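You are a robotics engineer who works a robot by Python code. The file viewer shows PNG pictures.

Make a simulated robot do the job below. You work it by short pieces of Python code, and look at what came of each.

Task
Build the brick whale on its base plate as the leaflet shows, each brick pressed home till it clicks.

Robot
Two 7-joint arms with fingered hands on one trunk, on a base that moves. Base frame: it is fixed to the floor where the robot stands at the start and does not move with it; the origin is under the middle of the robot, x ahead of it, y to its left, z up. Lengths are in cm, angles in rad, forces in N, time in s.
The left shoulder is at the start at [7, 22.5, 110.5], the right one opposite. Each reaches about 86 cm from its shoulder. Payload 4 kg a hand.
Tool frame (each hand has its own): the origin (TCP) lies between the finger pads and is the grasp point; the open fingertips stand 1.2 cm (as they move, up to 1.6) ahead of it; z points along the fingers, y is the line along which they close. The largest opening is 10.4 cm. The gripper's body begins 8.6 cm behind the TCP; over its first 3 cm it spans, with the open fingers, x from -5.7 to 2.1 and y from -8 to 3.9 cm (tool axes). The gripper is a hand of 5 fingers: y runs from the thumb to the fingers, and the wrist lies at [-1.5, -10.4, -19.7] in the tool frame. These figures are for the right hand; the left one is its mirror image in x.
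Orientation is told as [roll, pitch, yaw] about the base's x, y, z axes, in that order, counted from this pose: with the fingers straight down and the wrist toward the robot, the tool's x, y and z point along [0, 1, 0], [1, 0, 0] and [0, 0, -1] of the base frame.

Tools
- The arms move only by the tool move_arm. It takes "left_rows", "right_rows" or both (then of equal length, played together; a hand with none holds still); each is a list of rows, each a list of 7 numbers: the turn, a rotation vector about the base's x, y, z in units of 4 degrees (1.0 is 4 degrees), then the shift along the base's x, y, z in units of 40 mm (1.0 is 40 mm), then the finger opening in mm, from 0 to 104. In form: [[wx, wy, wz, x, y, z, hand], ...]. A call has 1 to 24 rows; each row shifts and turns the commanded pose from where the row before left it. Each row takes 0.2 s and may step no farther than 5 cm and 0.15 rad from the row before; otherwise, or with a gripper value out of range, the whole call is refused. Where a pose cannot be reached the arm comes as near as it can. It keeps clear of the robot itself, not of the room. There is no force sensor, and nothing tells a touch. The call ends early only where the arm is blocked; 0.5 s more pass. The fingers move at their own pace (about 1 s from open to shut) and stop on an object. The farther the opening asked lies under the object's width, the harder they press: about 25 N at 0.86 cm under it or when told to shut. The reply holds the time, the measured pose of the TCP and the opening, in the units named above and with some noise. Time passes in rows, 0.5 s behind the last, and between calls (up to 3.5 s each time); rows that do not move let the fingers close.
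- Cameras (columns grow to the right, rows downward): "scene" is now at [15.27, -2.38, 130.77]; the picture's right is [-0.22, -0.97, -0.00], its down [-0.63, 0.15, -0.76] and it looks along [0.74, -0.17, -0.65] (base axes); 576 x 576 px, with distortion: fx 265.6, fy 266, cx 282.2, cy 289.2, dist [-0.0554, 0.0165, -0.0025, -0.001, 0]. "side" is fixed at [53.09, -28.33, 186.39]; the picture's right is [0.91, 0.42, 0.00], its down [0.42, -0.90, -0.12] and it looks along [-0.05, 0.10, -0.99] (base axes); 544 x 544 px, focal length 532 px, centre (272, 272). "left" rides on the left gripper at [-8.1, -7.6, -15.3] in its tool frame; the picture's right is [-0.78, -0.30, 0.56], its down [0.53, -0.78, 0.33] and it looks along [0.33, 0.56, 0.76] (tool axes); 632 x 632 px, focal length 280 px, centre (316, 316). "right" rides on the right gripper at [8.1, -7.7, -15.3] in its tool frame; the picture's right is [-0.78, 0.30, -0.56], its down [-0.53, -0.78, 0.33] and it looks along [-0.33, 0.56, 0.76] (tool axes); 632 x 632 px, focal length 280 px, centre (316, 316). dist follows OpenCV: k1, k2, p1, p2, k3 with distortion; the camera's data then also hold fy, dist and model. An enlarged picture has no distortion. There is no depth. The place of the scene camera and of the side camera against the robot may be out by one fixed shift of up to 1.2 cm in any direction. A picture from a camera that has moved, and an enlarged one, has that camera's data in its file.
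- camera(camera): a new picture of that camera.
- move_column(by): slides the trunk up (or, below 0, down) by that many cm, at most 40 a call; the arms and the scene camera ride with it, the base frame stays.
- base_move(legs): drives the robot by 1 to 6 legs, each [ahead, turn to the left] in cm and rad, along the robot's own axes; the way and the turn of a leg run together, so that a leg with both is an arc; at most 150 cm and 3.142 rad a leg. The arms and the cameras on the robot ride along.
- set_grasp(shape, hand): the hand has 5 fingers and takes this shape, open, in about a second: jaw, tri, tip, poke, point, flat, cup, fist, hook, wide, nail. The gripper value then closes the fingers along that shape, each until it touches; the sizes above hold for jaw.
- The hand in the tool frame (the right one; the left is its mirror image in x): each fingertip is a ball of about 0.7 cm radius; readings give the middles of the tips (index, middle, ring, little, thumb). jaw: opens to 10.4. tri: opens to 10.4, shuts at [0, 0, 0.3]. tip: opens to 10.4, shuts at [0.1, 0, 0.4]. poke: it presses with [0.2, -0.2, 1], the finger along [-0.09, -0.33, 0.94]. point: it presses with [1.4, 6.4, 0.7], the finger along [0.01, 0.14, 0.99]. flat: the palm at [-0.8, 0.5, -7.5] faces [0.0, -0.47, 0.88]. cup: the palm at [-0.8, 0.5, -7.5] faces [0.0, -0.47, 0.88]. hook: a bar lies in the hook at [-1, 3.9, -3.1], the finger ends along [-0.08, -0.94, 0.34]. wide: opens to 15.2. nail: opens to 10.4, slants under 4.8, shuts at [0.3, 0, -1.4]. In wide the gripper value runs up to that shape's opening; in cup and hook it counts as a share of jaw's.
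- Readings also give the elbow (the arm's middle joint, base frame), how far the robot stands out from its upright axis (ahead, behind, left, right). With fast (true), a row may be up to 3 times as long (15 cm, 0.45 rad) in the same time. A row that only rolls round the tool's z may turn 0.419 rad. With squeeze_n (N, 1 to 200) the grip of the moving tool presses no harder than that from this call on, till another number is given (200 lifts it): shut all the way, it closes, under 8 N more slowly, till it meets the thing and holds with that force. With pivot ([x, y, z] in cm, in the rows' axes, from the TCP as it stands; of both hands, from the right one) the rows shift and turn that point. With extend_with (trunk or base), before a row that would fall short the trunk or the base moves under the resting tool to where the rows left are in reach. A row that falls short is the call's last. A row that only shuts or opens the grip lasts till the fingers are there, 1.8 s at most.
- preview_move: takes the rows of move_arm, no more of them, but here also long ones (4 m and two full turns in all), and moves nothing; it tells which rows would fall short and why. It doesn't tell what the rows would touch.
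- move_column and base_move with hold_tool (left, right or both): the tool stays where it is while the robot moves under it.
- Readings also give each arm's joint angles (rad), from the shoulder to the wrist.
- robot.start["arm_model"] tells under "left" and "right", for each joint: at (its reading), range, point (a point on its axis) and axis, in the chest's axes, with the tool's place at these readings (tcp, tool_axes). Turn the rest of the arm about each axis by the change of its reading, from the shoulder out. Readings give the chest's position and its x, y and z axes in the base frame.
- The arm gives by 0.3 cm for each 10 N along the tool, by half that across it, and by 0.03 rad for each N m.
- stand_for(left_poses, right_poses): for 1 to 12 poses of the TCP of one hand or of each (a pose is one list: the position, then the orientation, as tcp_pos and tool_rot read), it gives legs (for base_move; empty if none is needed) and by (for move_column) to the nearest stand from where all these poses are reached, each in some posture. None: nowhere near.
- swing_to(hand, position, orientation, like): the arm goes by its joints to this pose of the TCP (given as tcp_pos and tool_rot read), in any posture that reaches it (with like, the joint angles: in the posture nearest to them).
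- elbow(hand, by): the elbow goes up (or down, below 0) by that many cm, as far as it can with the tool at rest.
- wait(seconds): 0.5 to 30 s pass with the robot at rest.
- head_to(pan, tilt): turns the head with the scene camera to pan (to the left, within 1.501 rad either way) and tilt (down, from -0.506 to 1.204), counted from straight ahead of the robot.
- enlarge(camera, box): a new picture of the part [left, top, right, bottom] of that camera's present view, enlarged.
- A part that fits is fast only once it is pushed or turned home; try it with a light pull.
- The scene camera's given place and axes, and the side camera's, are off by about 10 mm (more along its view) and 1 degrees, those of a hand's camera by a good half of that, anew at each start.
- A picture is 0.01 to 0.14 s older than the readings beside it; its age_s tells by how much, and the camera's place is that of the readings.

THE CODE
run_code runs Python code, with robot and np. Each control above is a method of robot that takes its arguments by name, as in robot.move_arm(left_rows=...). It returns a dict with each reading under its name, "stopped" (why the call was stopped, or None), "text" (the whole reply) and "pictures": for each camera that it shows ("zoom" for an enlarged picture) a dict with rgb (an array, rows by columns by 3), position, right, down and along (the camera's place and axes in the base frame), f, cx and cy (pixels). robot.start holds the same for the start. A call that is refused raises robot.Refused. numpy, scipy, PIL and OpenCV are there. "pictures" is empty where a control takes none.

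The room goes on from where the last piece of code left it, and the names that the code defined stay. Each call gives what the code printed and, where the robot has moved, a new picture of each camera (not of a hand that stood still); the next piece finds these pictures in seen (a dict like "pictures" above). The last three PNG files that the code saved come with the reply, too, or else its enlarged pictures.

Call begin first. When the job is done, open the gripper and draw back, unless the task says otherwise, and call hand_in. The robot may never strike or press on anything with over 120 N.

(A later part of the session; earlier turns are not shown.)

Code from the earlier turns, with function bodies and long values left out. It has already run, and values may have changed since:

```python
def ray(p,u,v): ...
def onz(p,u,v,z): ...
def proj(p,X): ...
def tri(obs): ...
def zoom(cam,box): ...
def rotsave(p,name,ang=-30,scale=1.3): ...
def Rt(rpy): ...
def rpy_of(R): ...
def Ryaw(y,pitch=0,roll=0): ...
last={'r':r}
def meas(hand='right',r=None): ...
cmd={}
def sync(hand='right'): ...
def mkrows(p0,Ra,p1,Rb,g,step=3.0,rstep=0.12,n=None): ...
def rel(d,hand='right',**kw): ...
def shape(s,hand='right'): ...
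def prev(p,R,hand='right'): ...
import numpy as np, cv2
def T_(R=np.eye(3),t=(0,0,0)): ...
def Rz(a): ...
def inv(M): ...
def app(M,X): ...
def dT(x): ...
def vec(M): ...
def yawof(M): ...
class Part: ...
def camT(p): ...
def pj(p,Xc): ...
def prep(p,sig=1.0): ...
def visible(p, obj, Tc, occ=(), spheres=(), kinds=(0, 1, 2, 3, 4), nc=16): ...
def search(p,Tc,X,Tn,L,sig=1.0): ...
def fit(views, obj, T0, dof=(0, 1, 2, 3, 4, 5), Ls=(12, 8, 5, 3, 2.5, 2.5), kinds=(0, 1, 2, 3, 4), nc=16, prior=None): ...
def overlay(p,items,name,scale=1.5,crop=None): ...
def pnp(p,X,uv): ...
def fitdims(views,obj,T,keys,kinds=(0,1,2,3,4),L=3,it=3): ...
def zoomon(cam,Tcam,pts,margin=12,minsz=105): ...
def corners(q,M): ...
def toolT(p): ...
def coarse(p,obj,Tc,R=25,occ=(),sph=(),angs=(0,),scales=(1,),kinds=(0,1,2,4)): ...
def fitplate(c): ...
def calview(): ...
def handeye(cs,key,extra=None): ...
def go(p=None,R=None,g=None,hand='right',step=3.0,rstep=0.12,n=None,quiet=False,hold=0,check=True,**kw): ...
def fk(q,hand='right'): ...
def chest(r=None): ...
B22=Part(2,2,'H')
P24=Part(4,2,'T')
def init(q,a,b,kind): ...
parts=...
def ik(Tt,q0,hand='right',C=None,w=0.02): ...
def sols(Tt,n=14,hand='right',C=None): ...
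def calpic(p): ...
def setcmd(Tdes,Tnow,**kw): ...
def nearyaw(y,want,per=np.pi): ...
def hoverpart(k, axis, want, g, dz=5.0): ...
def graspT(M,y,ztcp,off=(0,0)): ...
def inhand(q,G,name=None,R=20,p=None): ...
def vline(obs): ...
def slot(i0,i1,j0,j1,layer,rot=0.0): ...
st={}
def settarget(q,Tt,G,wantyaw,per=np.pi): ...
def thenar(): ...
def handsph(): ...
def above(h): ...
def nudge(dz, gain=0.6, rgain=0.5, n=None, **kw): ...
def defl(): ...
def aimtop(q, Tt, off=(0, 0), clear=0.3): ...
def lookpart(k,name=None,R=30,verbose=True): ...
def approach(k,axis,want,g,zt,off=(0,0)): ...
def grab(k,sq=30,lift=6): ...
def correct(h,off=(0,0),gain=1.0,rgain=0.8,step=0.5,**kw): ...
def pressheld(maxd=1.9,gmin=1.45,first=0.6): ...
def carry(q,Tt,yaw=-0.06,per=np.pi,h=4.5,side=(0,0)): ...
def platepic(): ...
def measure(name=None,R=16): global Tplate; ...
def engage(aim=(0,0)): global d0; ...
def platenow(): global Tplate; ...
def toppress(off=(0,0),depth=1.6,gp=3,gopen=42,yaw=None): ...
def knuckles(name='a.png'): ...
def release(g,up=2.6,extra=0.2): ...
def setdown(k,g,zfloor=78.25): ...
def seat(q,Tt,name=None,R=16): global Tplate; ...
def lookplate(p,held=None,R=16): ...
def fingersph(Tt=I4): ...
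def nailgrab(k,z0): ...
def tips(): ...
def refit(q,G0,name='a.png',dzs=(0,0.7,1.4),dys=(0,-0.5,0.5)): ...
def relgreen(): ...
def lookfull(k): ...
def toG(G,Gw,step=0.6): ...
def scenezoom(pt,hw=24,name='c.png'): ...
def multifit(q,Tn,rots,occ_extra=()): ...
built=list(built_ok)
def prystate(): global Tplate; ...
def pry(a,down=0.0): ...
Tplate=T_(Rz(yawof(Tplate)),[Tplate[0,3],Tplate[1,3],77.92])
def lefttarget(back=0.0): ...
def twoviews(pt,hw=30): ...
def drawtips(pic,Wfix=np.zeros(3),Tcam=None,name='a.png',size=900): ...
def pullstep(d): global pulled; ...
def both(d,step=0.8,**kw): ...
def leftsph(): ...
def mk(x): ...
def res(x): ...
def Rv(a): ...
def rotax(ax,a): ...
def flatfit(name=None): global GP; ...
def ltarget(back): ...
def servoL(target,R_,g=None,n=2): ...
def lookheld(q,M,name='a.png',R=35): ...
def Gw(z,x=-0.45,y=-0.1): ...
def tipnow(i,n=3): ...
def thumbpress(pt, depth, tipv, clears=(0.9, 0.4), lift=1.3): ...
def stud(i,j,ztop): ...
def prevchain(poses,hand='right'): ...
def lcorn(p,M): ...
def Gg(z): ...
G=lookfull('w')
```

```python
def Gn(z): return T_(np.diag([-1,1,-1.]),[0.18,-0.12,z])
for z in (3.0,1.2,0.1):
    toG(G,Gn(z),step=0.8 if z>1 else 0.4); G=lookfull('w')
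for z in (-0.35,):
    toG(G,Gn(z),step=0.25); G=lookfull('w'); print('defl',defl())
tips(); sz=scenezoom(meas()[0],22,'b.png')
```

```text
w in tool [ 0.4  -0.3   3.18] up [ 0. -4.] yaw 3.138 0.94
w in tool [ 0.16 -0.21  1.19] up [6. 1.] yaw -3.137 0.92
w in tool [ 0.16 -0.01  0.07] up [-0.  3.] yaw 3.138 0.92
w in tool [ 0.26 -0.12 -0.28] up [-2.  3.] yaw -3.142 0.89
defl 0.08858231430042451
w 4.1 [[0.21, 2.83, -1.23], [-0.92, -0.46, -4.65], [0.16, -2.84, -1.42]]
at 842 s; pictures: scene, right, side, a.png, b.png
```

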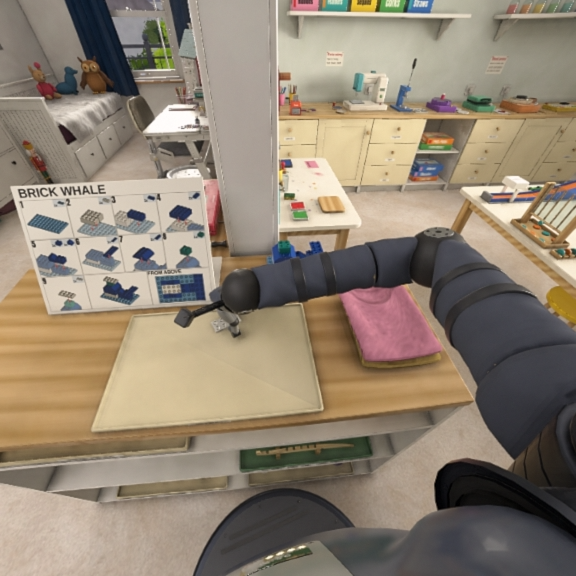

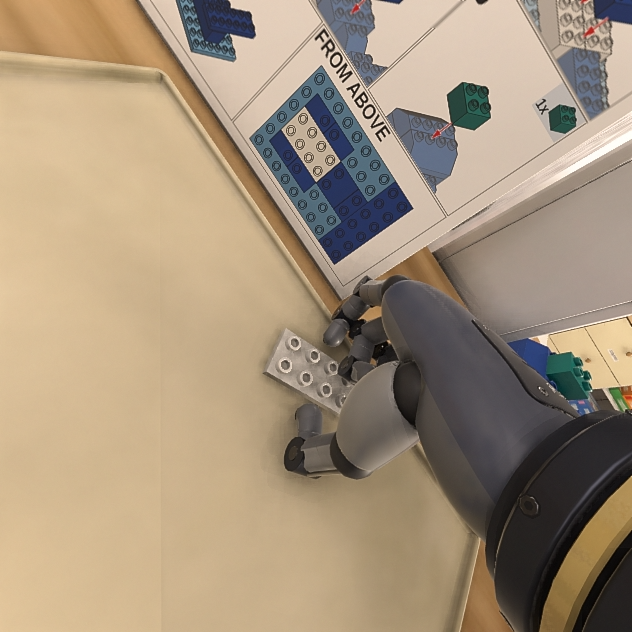

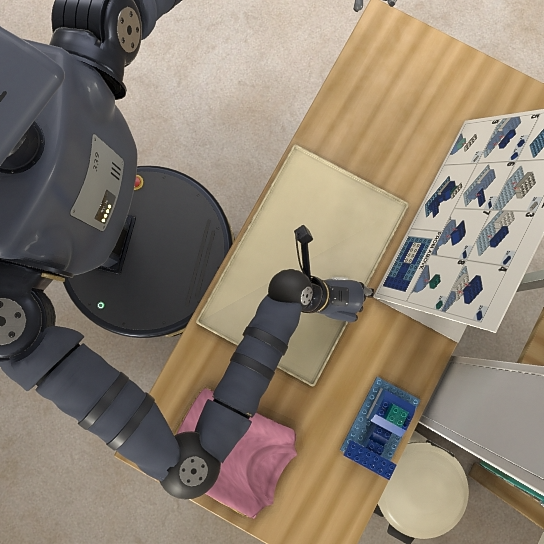

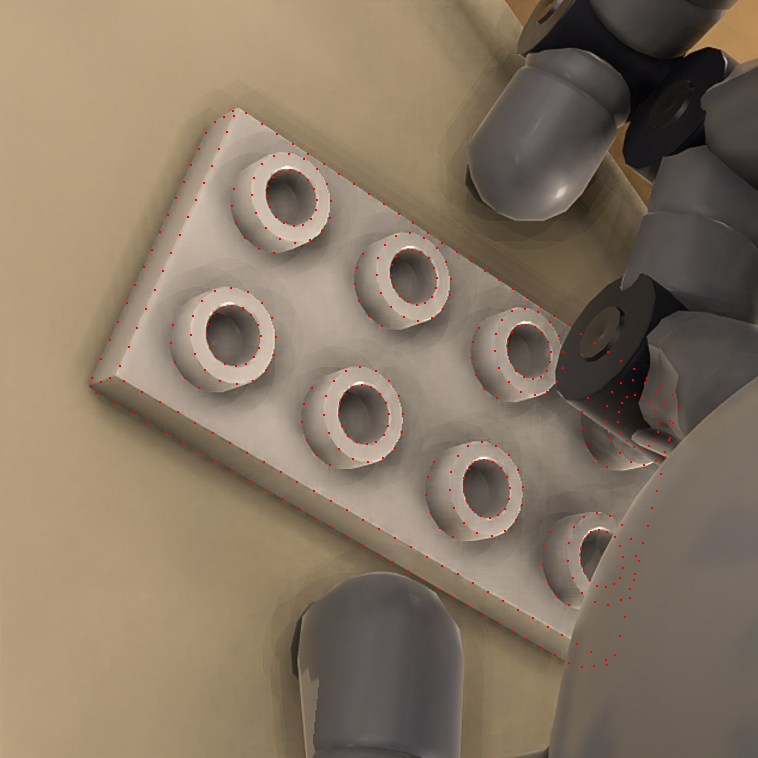

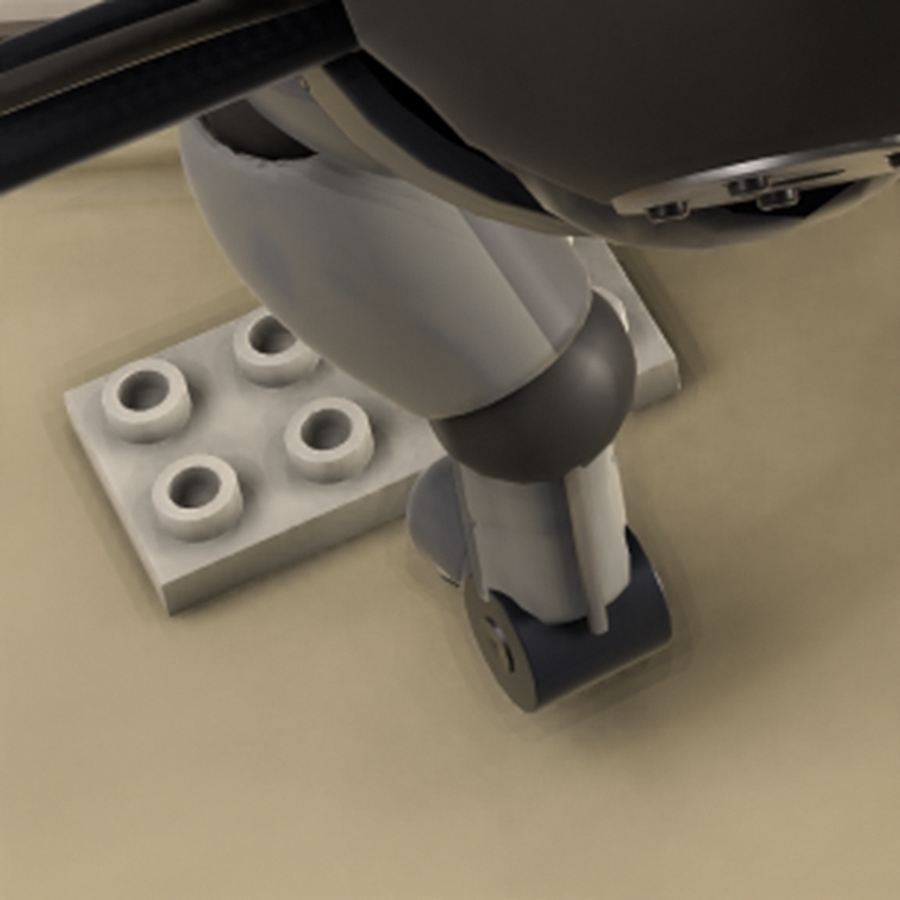

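```python
toG(G,T_(np.diag([-1,1,-1.]),[0.18,-0.03,-0.57]),step=0.2); G=lookfull('w'); print('defl',defl())
if G[2,3]>-0.5:
    rel([0,0,-(G[2,3]+0.58)],quiet=True); G=lookfull('w'); print('defl',defl())
go(g=0,squeeze_n=5,quiet=True); last['r']=robot.wait(seconds=2.0); tips()
G=inhand(P24,G)
rel([0,0,1.6],step=0.8,quiet=True); tips()
G=refit(P24,G,'a.png',dzs=(0,0.8,1.6)); st['G']=G; st['q']=P24
sz=scenezoom(meas()[0],22,'b.png')
```

```text
w in tool [ 0.09 -0.13 -0.53] up [ 1. -0.] yaw 3.141 0.86
defl 0.19864584119096662
w 2.65 [[0.22, 1.96, -1.46], [-0.86, -0.28, -5.73], [0.12, -2.23, -1.46]]
in hand [ 0.18 -0.14 -0.56] up axis (mrad) [ 2. -2.] yaw 3.1321 {'n': 410, 'inl': 0.74, 'rms': 0.39}
w 2.59 [[0.2, 2.02, -1.3], [-0.93, -0.31, -5.65], [0.17, -2.31, -1.48]]
in tool [ 0.15 -0.15 -0.45] up [132. -14.] {'n': 296, 'inl': 0.96, 'rms': 0.36} world [ 62.34 -14.85  79.57]
at 847 s; pictures: scene, right, side, a.png, b.png
```

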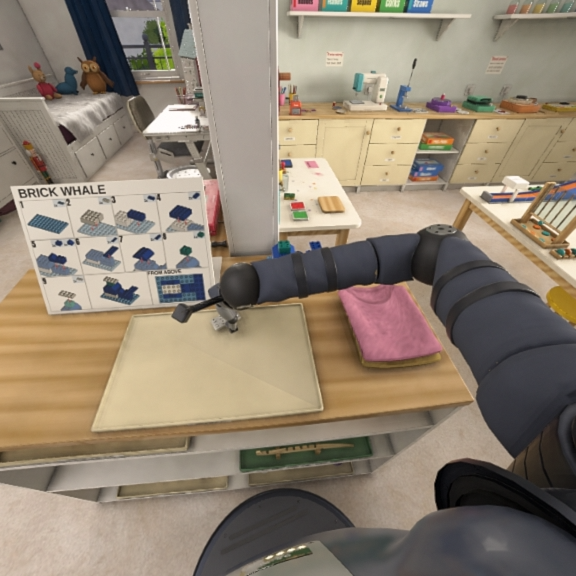

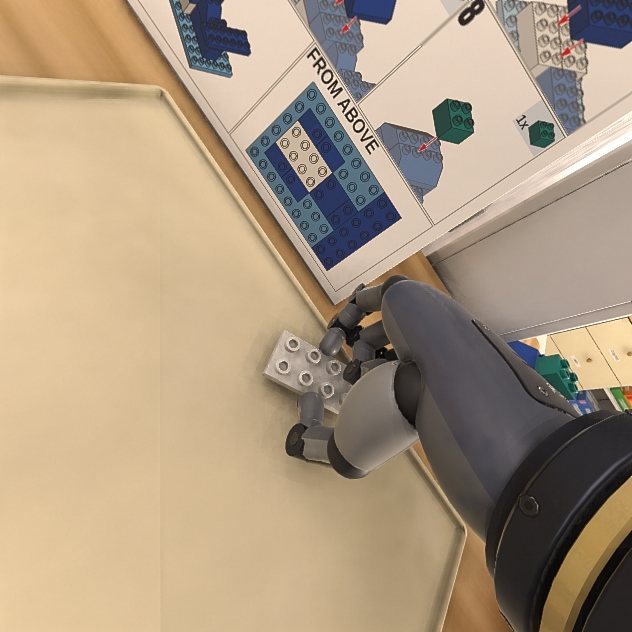

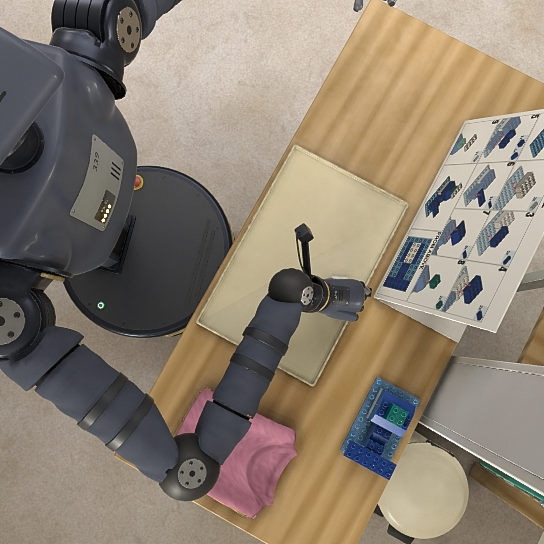

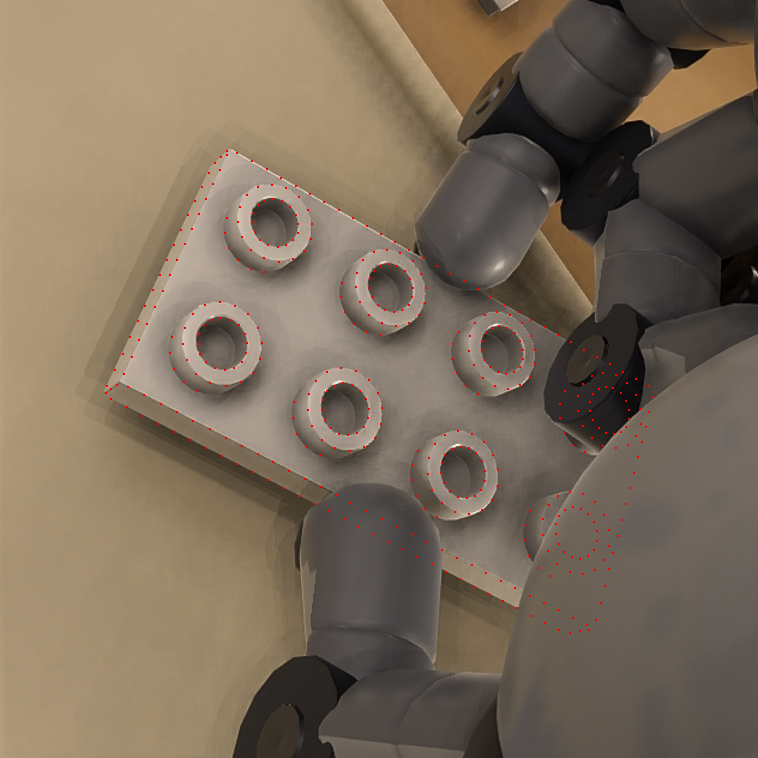

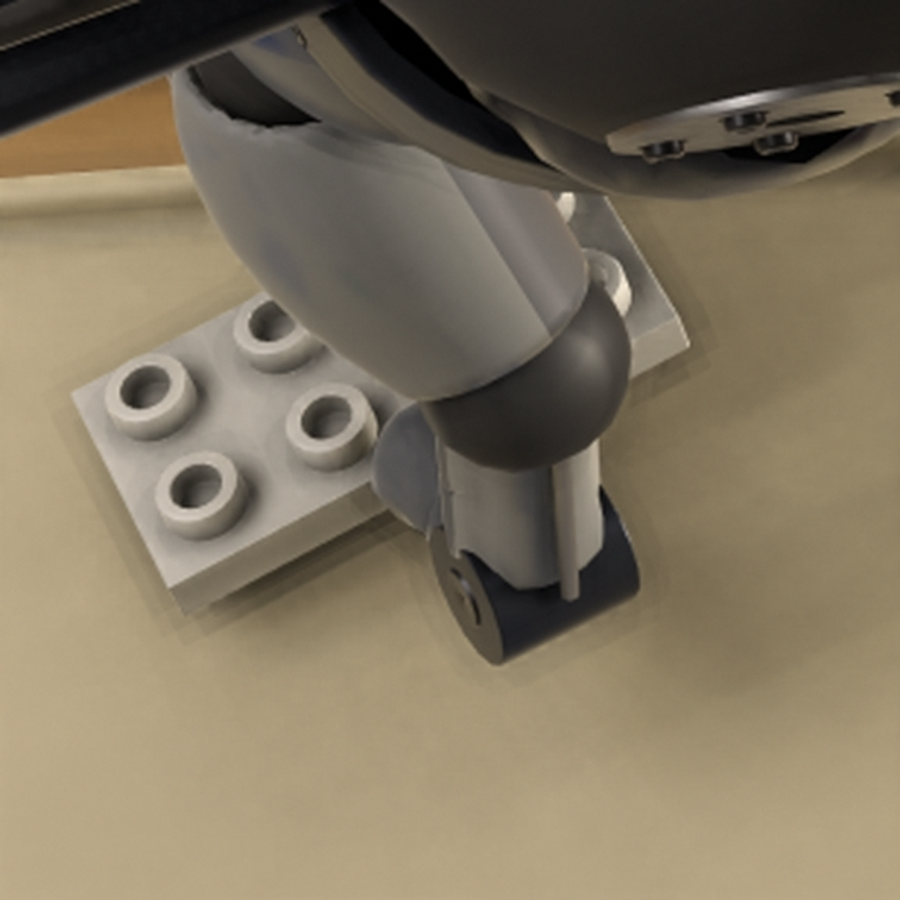

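```python
rel([-1.0,0,1.0],step=0.7,quiet=True)
for i in range(3):
    last['r']=robot.wait(seconds=1.5); G=refit(P24,G,'a.png',dzs=(0,0.6)); tips()
st['G']=G
```

```text
in tool [ 0.15 -0.15 -0.45] up [137. -12.] {'n': 295, 'inl': 0.95, 'rms': 0.37} world [ 61.51 -14.61  80.6 ]
w 2.59 [[0.2, 2.02, -1.3], [-0.85, -0.34, -5.49], [0.17, -2.31, -1.48]]
in tool [ 0.15 -0.15 -0.45] up [137. -12.] {'n': 295, 'inl': 0.95, 'rms': 0.36} world [ 61.51 -14.61  80.6 ]
w 2.59 [[0.2, 2.02, -1.3], [-0.85, -0.34, -5.49], [0.17, -2.31, -1.48]]
in tool [ 0.15 -0.15 -0.45] up [137. -12.] {'n': 295, 'inl': 0.96, 'rms': 0.36} world [ 61.51 -14.61  80.6 ]
w 2.59 [[0.2, 2.02, -1.3], [-0.85, -0.34, -5.49], [0.17, -2.31, -1.48]]
at 852 s; pictures: scene, right, side, a.png
```

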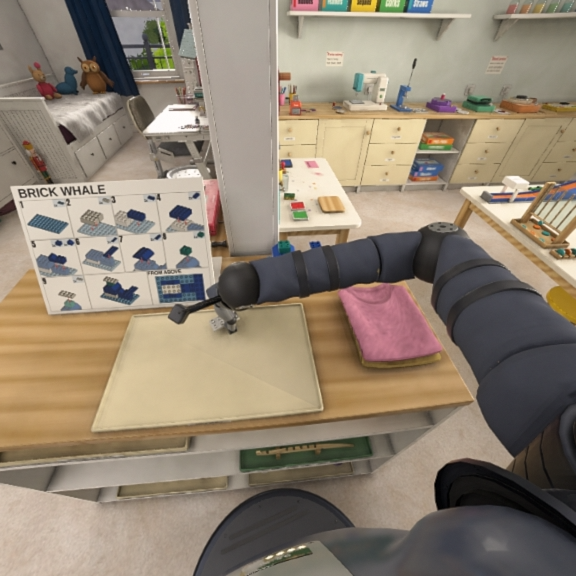

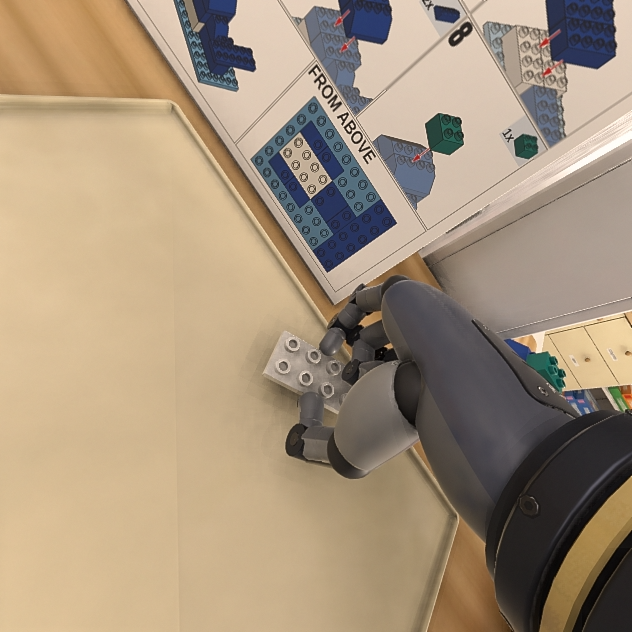

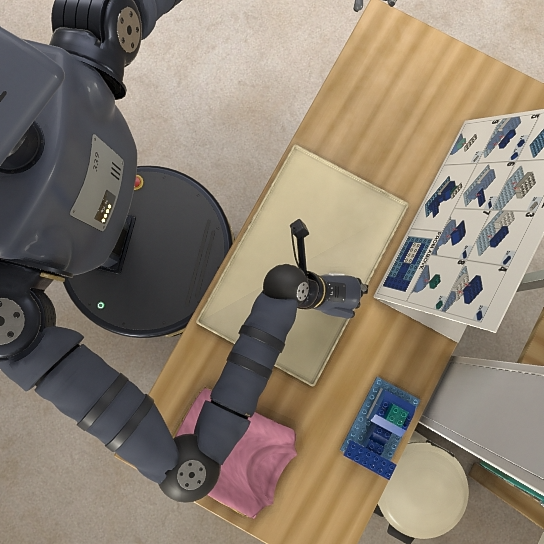

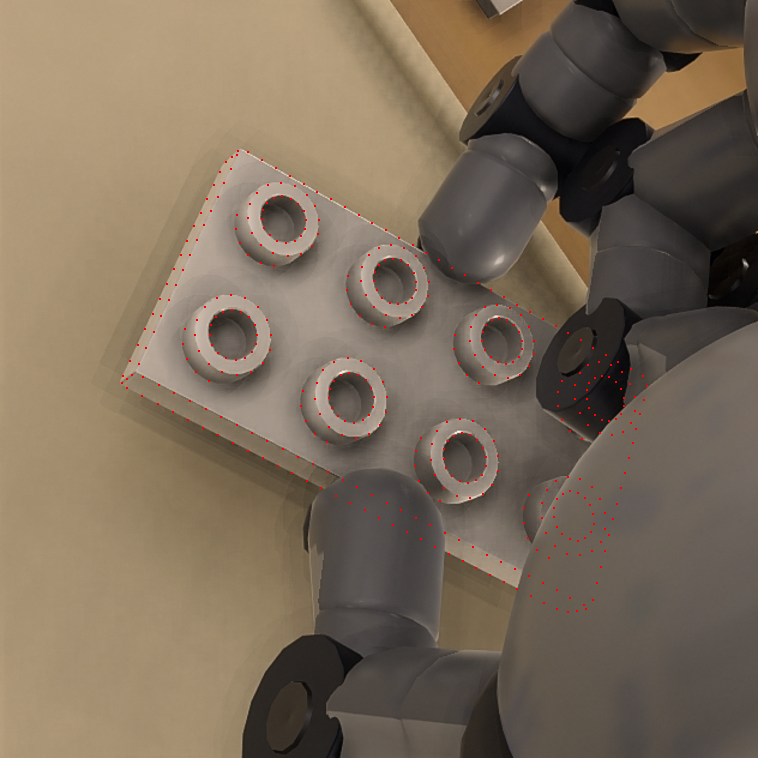

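```python
go([60,-19,88],Ryaw(0.25),step=1.2,rstep=0.05,quiet=True); go([62,-32,93],Ryaw(-0.05),step=1.5,rstep=0.05,quiet=True)
st['G']=refit(P24,st['G'],None or 'b.png',dzs=(0,0.6))
settarget(P24,slot(1,4,2,3,4,0),st['G'],-0.05,np.pi)
P_,R_=above(5.0); print(P_,rpy_of(R_)); go(P_+[-4,0,0.5],R_,step=1.5,rstep=0.04,quiet=True)
P_,R_=above(3.5); go(P_+[-0.5,0,0],R_,step=1.0,quiet=True)
E=measure('a.png',R=25); knuckles('b.png'); tips()
```

```text
in tool [ 0.13 -0.17 -0.43] up [184.  -5.] {'n': 293, 'inl': 0.94, 'rms': 0.32} world [ 61.67 -32.15  93.69]
tool yaw -0.044
[ 80.73 -31.65  90.63] [ 0.18  0.   -0.04]
off [0.033, -0.612, 3.162] rot [-14. -26.  -1.] | G [ 0.13 -0.18 -0.43] | plate [ 80.37 -34.72  77.88] -1.62 | 0.79 0.88 294
w 2.58 [[0.2, 2.02, -1.3], [-0.85, -0.34, -5.49], [0.17, -2.31, -1.48]]
at 860 s; pictures: scene, right, side, a.png, b.png
```

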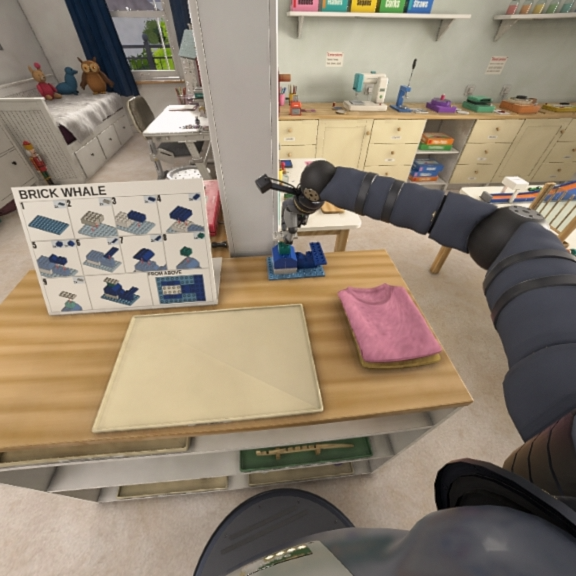

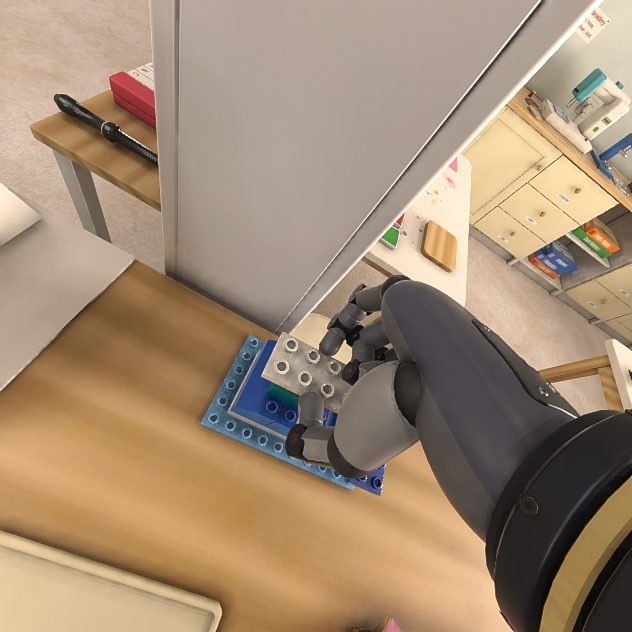

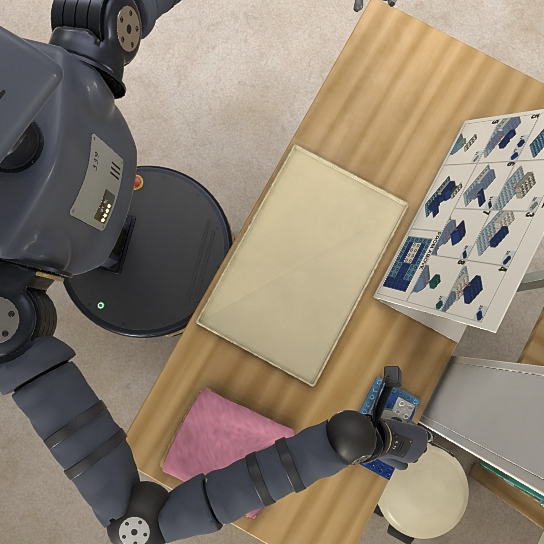

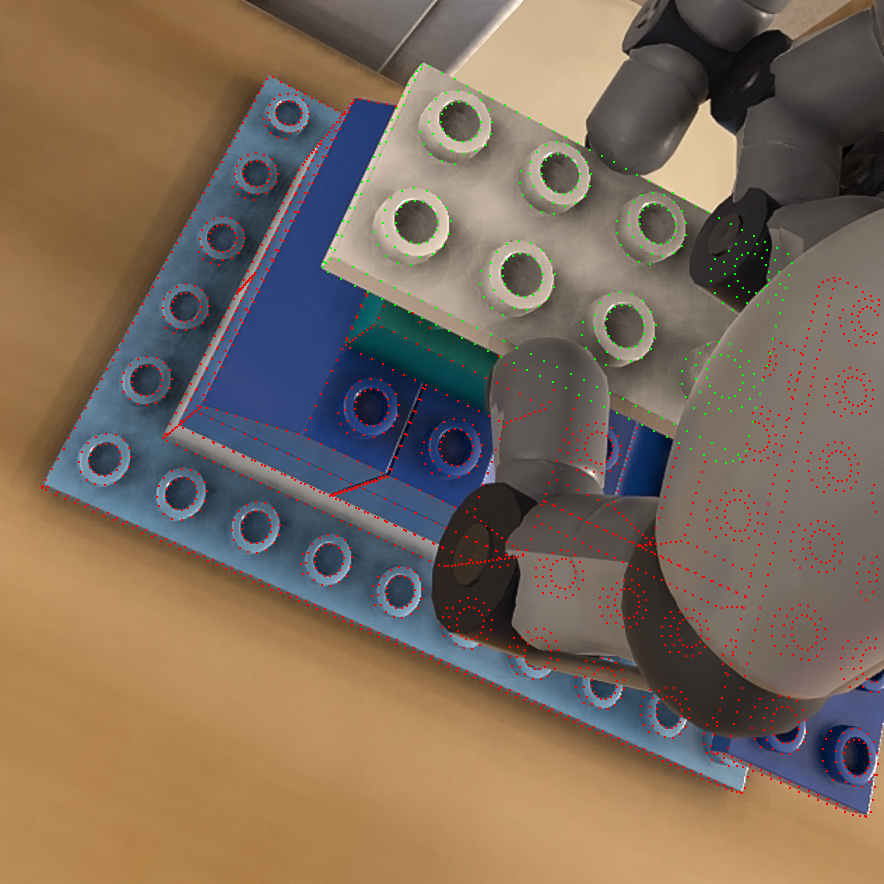

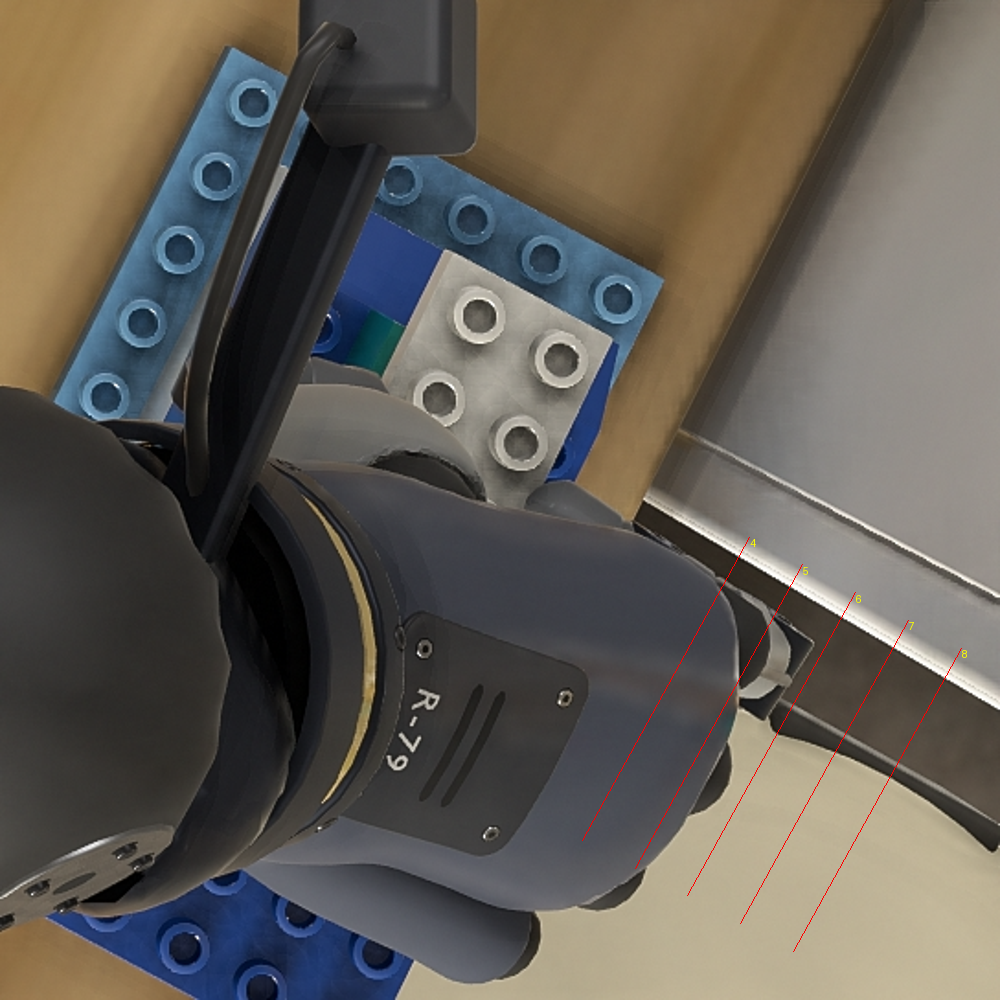

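```python
correct(1.7,step=0.6,rgain=1.0); E=measure()
correct(0.85,rgain=1.0); E=measure()
correct(0.58,gain=0.8); E=measure()
if np.abs(E[:2,3]).max()>0.08: correct(0.56,gain=0.7); E=measure()
d0=float(np.clip(defl(),-0.1,0.1))
for i in range(3):
    correct(E[2,3]-0.17,gain=0.5,rgain=0.3); E=measure('a.png'); print('  defl',round(defl()-d0,2),np.round(1000*st['G'][:2,2]))
    if E[2,3]<0.34: break
tips(); sz=scenezoom(app(Tplate,[-3.2,0,8.5]),20,'b.png')
```

```text
off [0.063, 0.007, 1.79] rot [ 3. -3. -1.] | G [ 0.13 -0.18 -0.44] | plate [ 80.33 -34.82  77.81] -1.621 | 0.75 0.87 294
off [0.048, 0.026, 0.9] rot [ 3. -6. -1.] | G [ 0.13 -0.18 -0.44] | plate [ 80.27 -34.87  77.75] -1.622 | 0.75 0.86 294
off [0.01, 0.048, 0.511] rot [ 5.  2. -1.] | G [ 0.13 -0.18 -0.44] | plate [ 80.35 -34.85  78.  ] -1.621 | 0.76 0.86 294
off [-0.024, 0.07, 0.391] rot [-15.  -2.  -3.] | G [ 0.13 -0.17 -0.45] | plate [ 80.34 -34.94  77.97] -1.621 | 0.75 0.89 295
  defl 0.04 [214.  12.]
off [-0.016, -0.01, 0.307] rot [17.  8. -1.] | G [ 0.13 -0.14 -0.45] | plate [ 80.28 -34.83  78.02] -1.622 | 0.76 0.89 292
  defl 0.09 [203.  -8.]
w 2.62 [[0.2, 1.97, -1.45], [-0.88, -0.29, -5.66], [0.21, -2.22, -1.49]]
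at 865 s; pictures: scene, right, side, a.png, b.png
```

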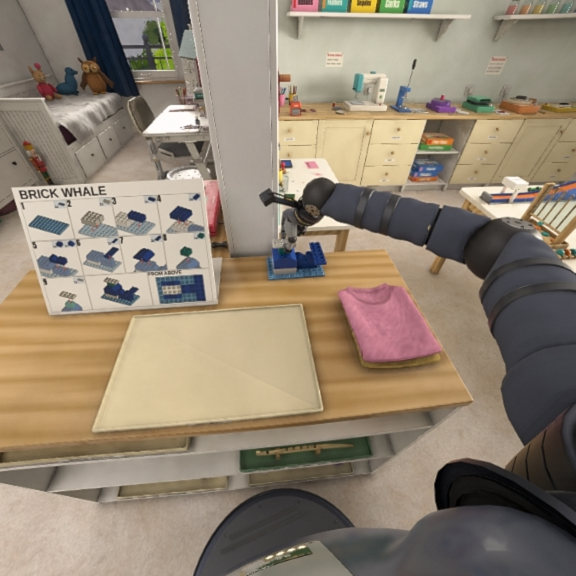

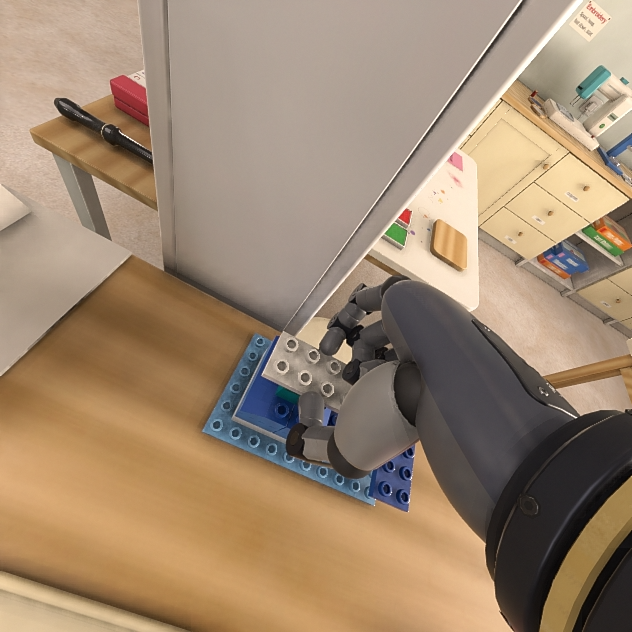

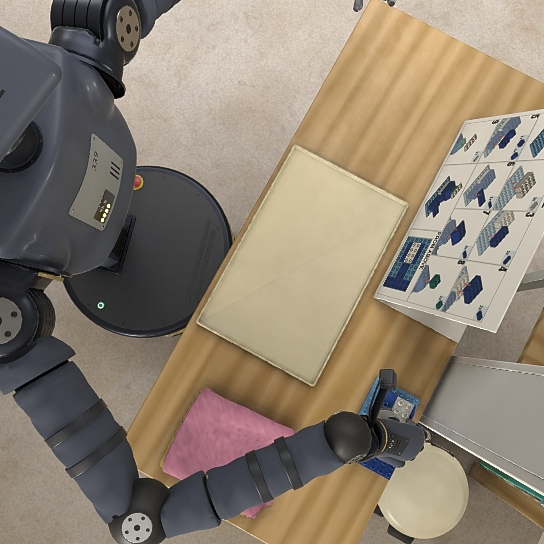

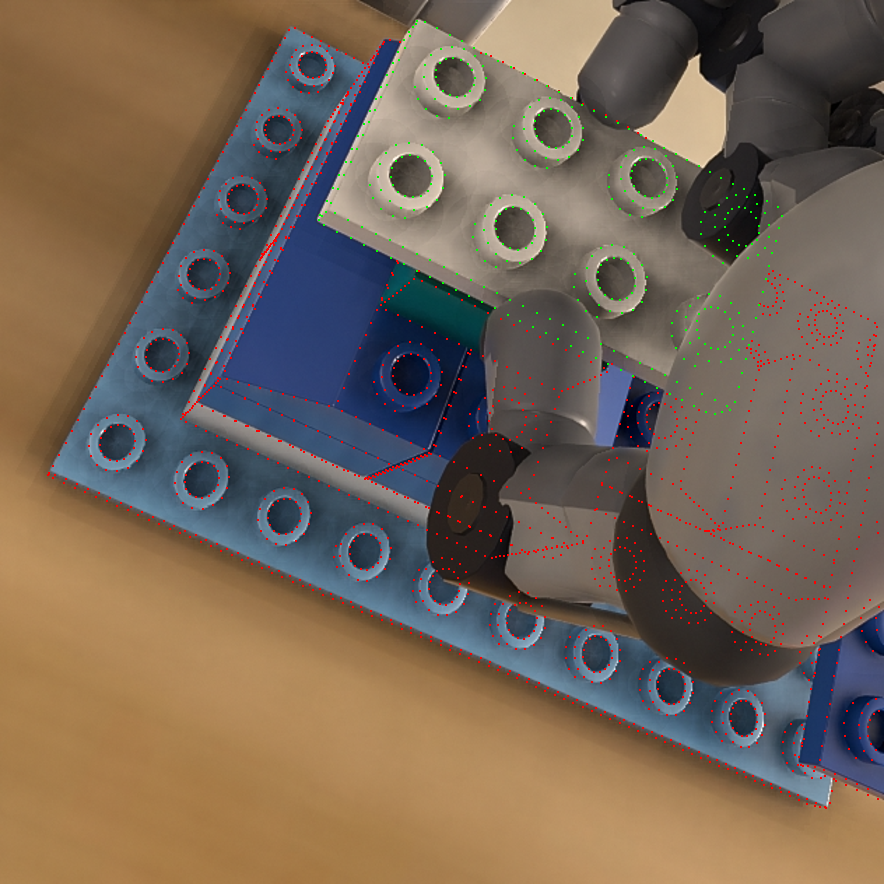

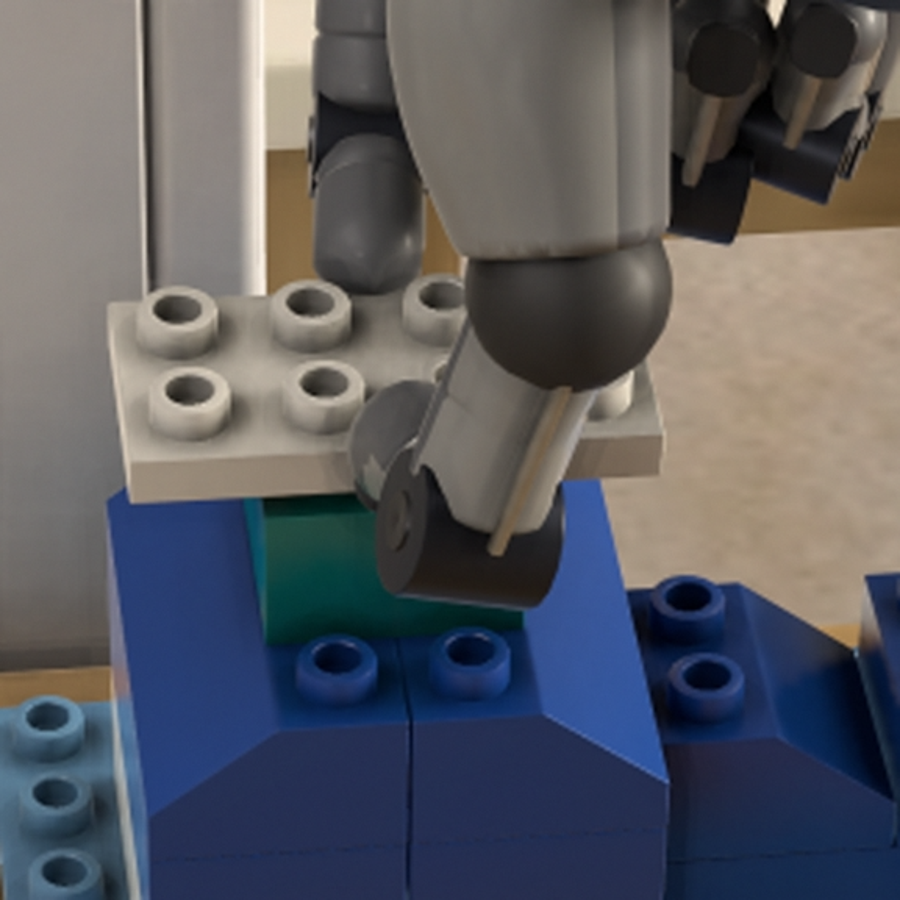

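```python
nudge(0.15,gain=0,rgain=0); E=measure()
go(g=34,n=2,quiet=True); go(g=42,n=2,hold=4,quiet=True); tips()
rel([0,0,1.2],step=0.4,quiet=True); rel([-1.5,0,3],step=1.0,quiet=True)
go(R=Ryaw(-0.05),rstep=0.06,quiet=True)
E=seat(P24,st['Tt'],'a.png'); sz=scenezoom(app(Tplate,[-3.2,0,8.5]),20,'b.png'); print(cmd['right']['p'])
```

```text
off [-0.017, -0.01, 0.305] rot [19.  9. -0.] | G [ 0.14 -0.14 -0.46] | plate [ 80.29 -34.84  78.02] -1.622 | 0.75 0.89 292
w 4.1 [[0.1, 2.78, -1.4], [-0.87, -0.41, -4.74], [0.1, -2.9, -1.54]]
SEAT free [-0.006, -0.013, 0.299] [23.  8. -1.] | on studs: gap 0.043 tilt [48.  2.] | plate [ 80.37 -34.86  77.88] -1.623 | 0.79 0.91 0.31 443
[ 79.29 -31.52  90.13]
at 872 s; pictures: scene, right, side, a.png, b.png
```

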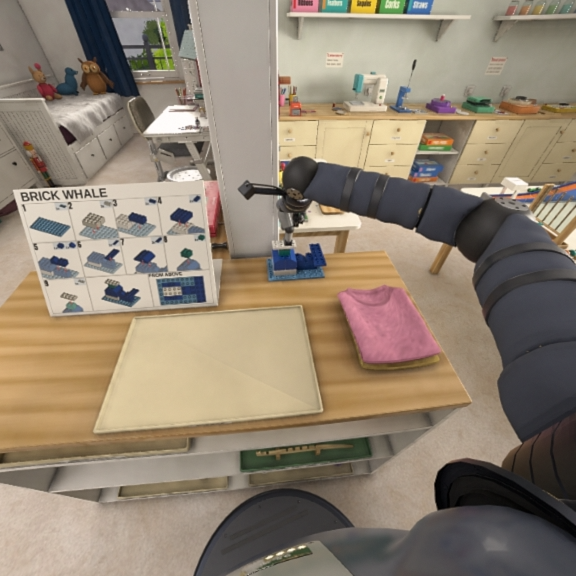

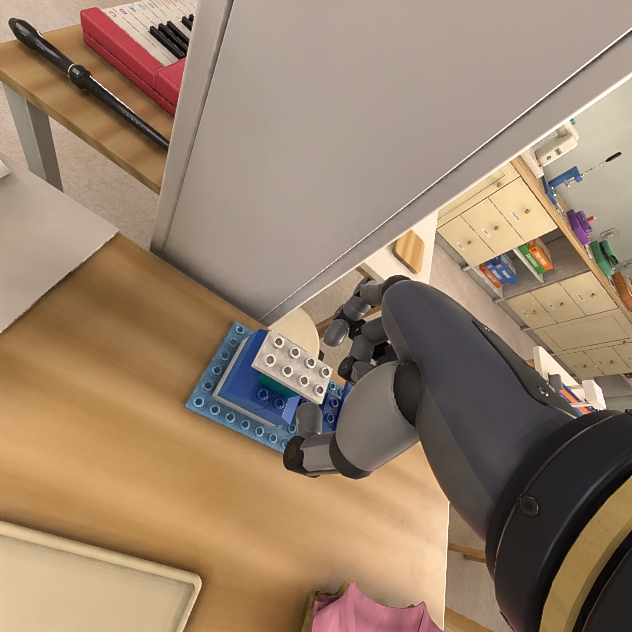

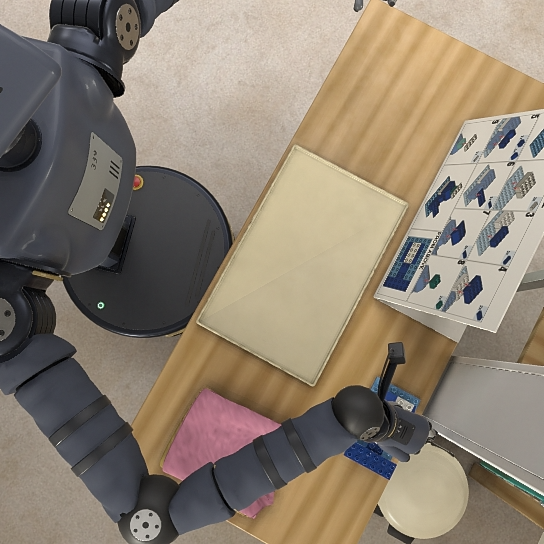

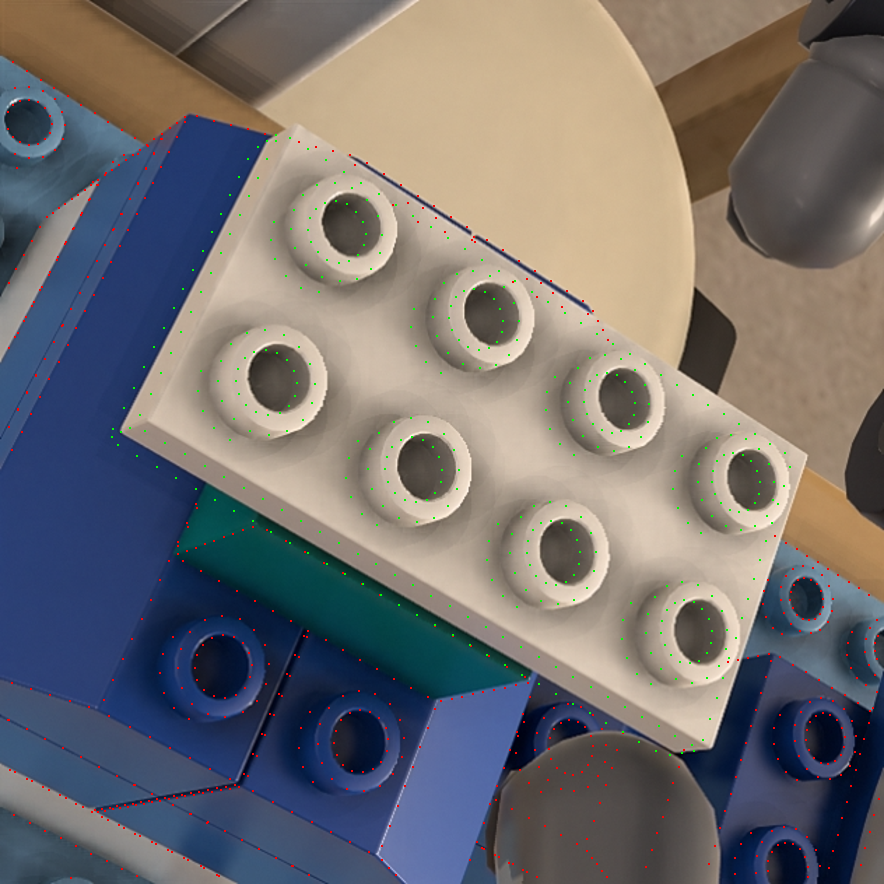

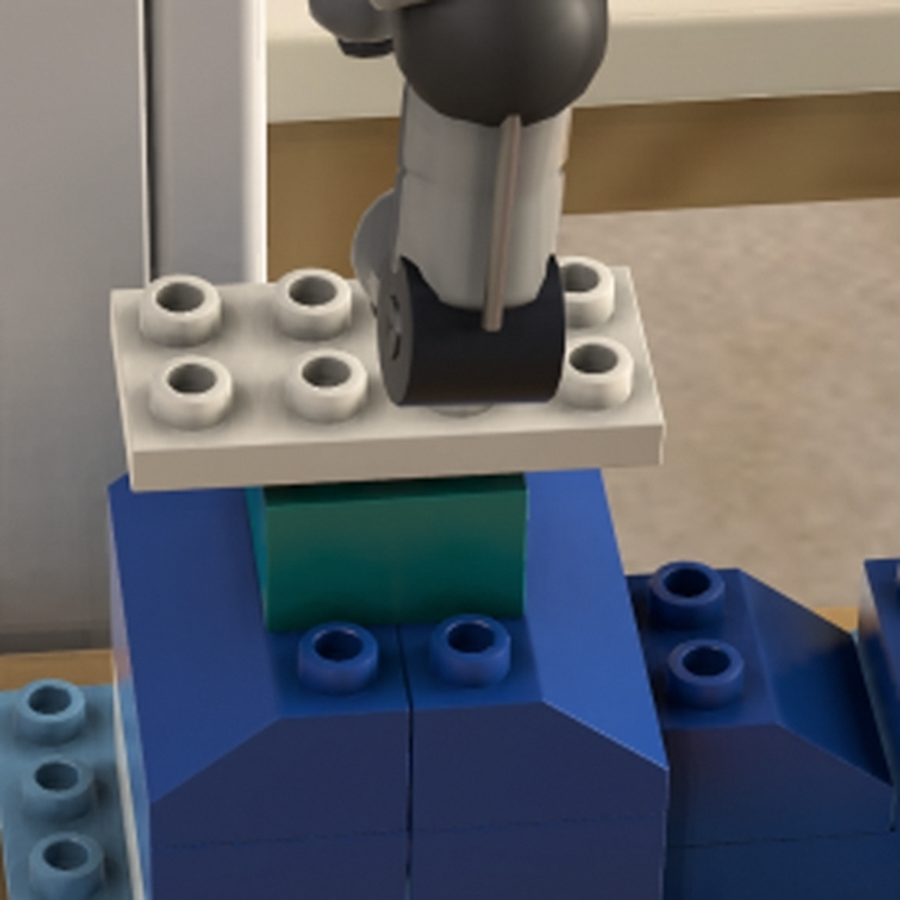

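```python
go([74,-32,94],Ryaw(-0.05),quiet=True); shape('tri'); go(g=3,squeeze_n=25,hold=2,quiet=True); tips()
go([79,-31.6,90.6],quiet=True)
toppress(off=(0,0),depth=1.35,gp=3,gopen=42); rel([-2,0,1],quiet=True)
seat(P24,st['Tt'],'a.png'); sz=scenezoom(app(Tplate,[-3.2,0,7.5]),20,'b.png')
```

```text
w 0.44 [[0.93, 0.95, 0.39], [-0.87, 0.96, 0.34], [-0.1, -1.04, 0.3]]
pressed at [0.   0.1  2.18] defl 1.19
SEAT free [-0.007, 0.003, -0.007] [ 1. -4.  1.] | on studs: gap -0.013 tilt [-3. -7.] | plate [ 80.43 -34.97  77.86] -1.621 | 0.79 0.88 0.88 413
SEAT free [-0.003, 0.006, -0.006] [ 3. -4.  2.] | on studs: gap -0.004 tilt [-1. -7.] | plate [ 80.43 -34.71  77.91] -1.622 | 0.78 0.91 0.9 449
at 887 s; pictures: scene, right, side, a.png, b.png
```

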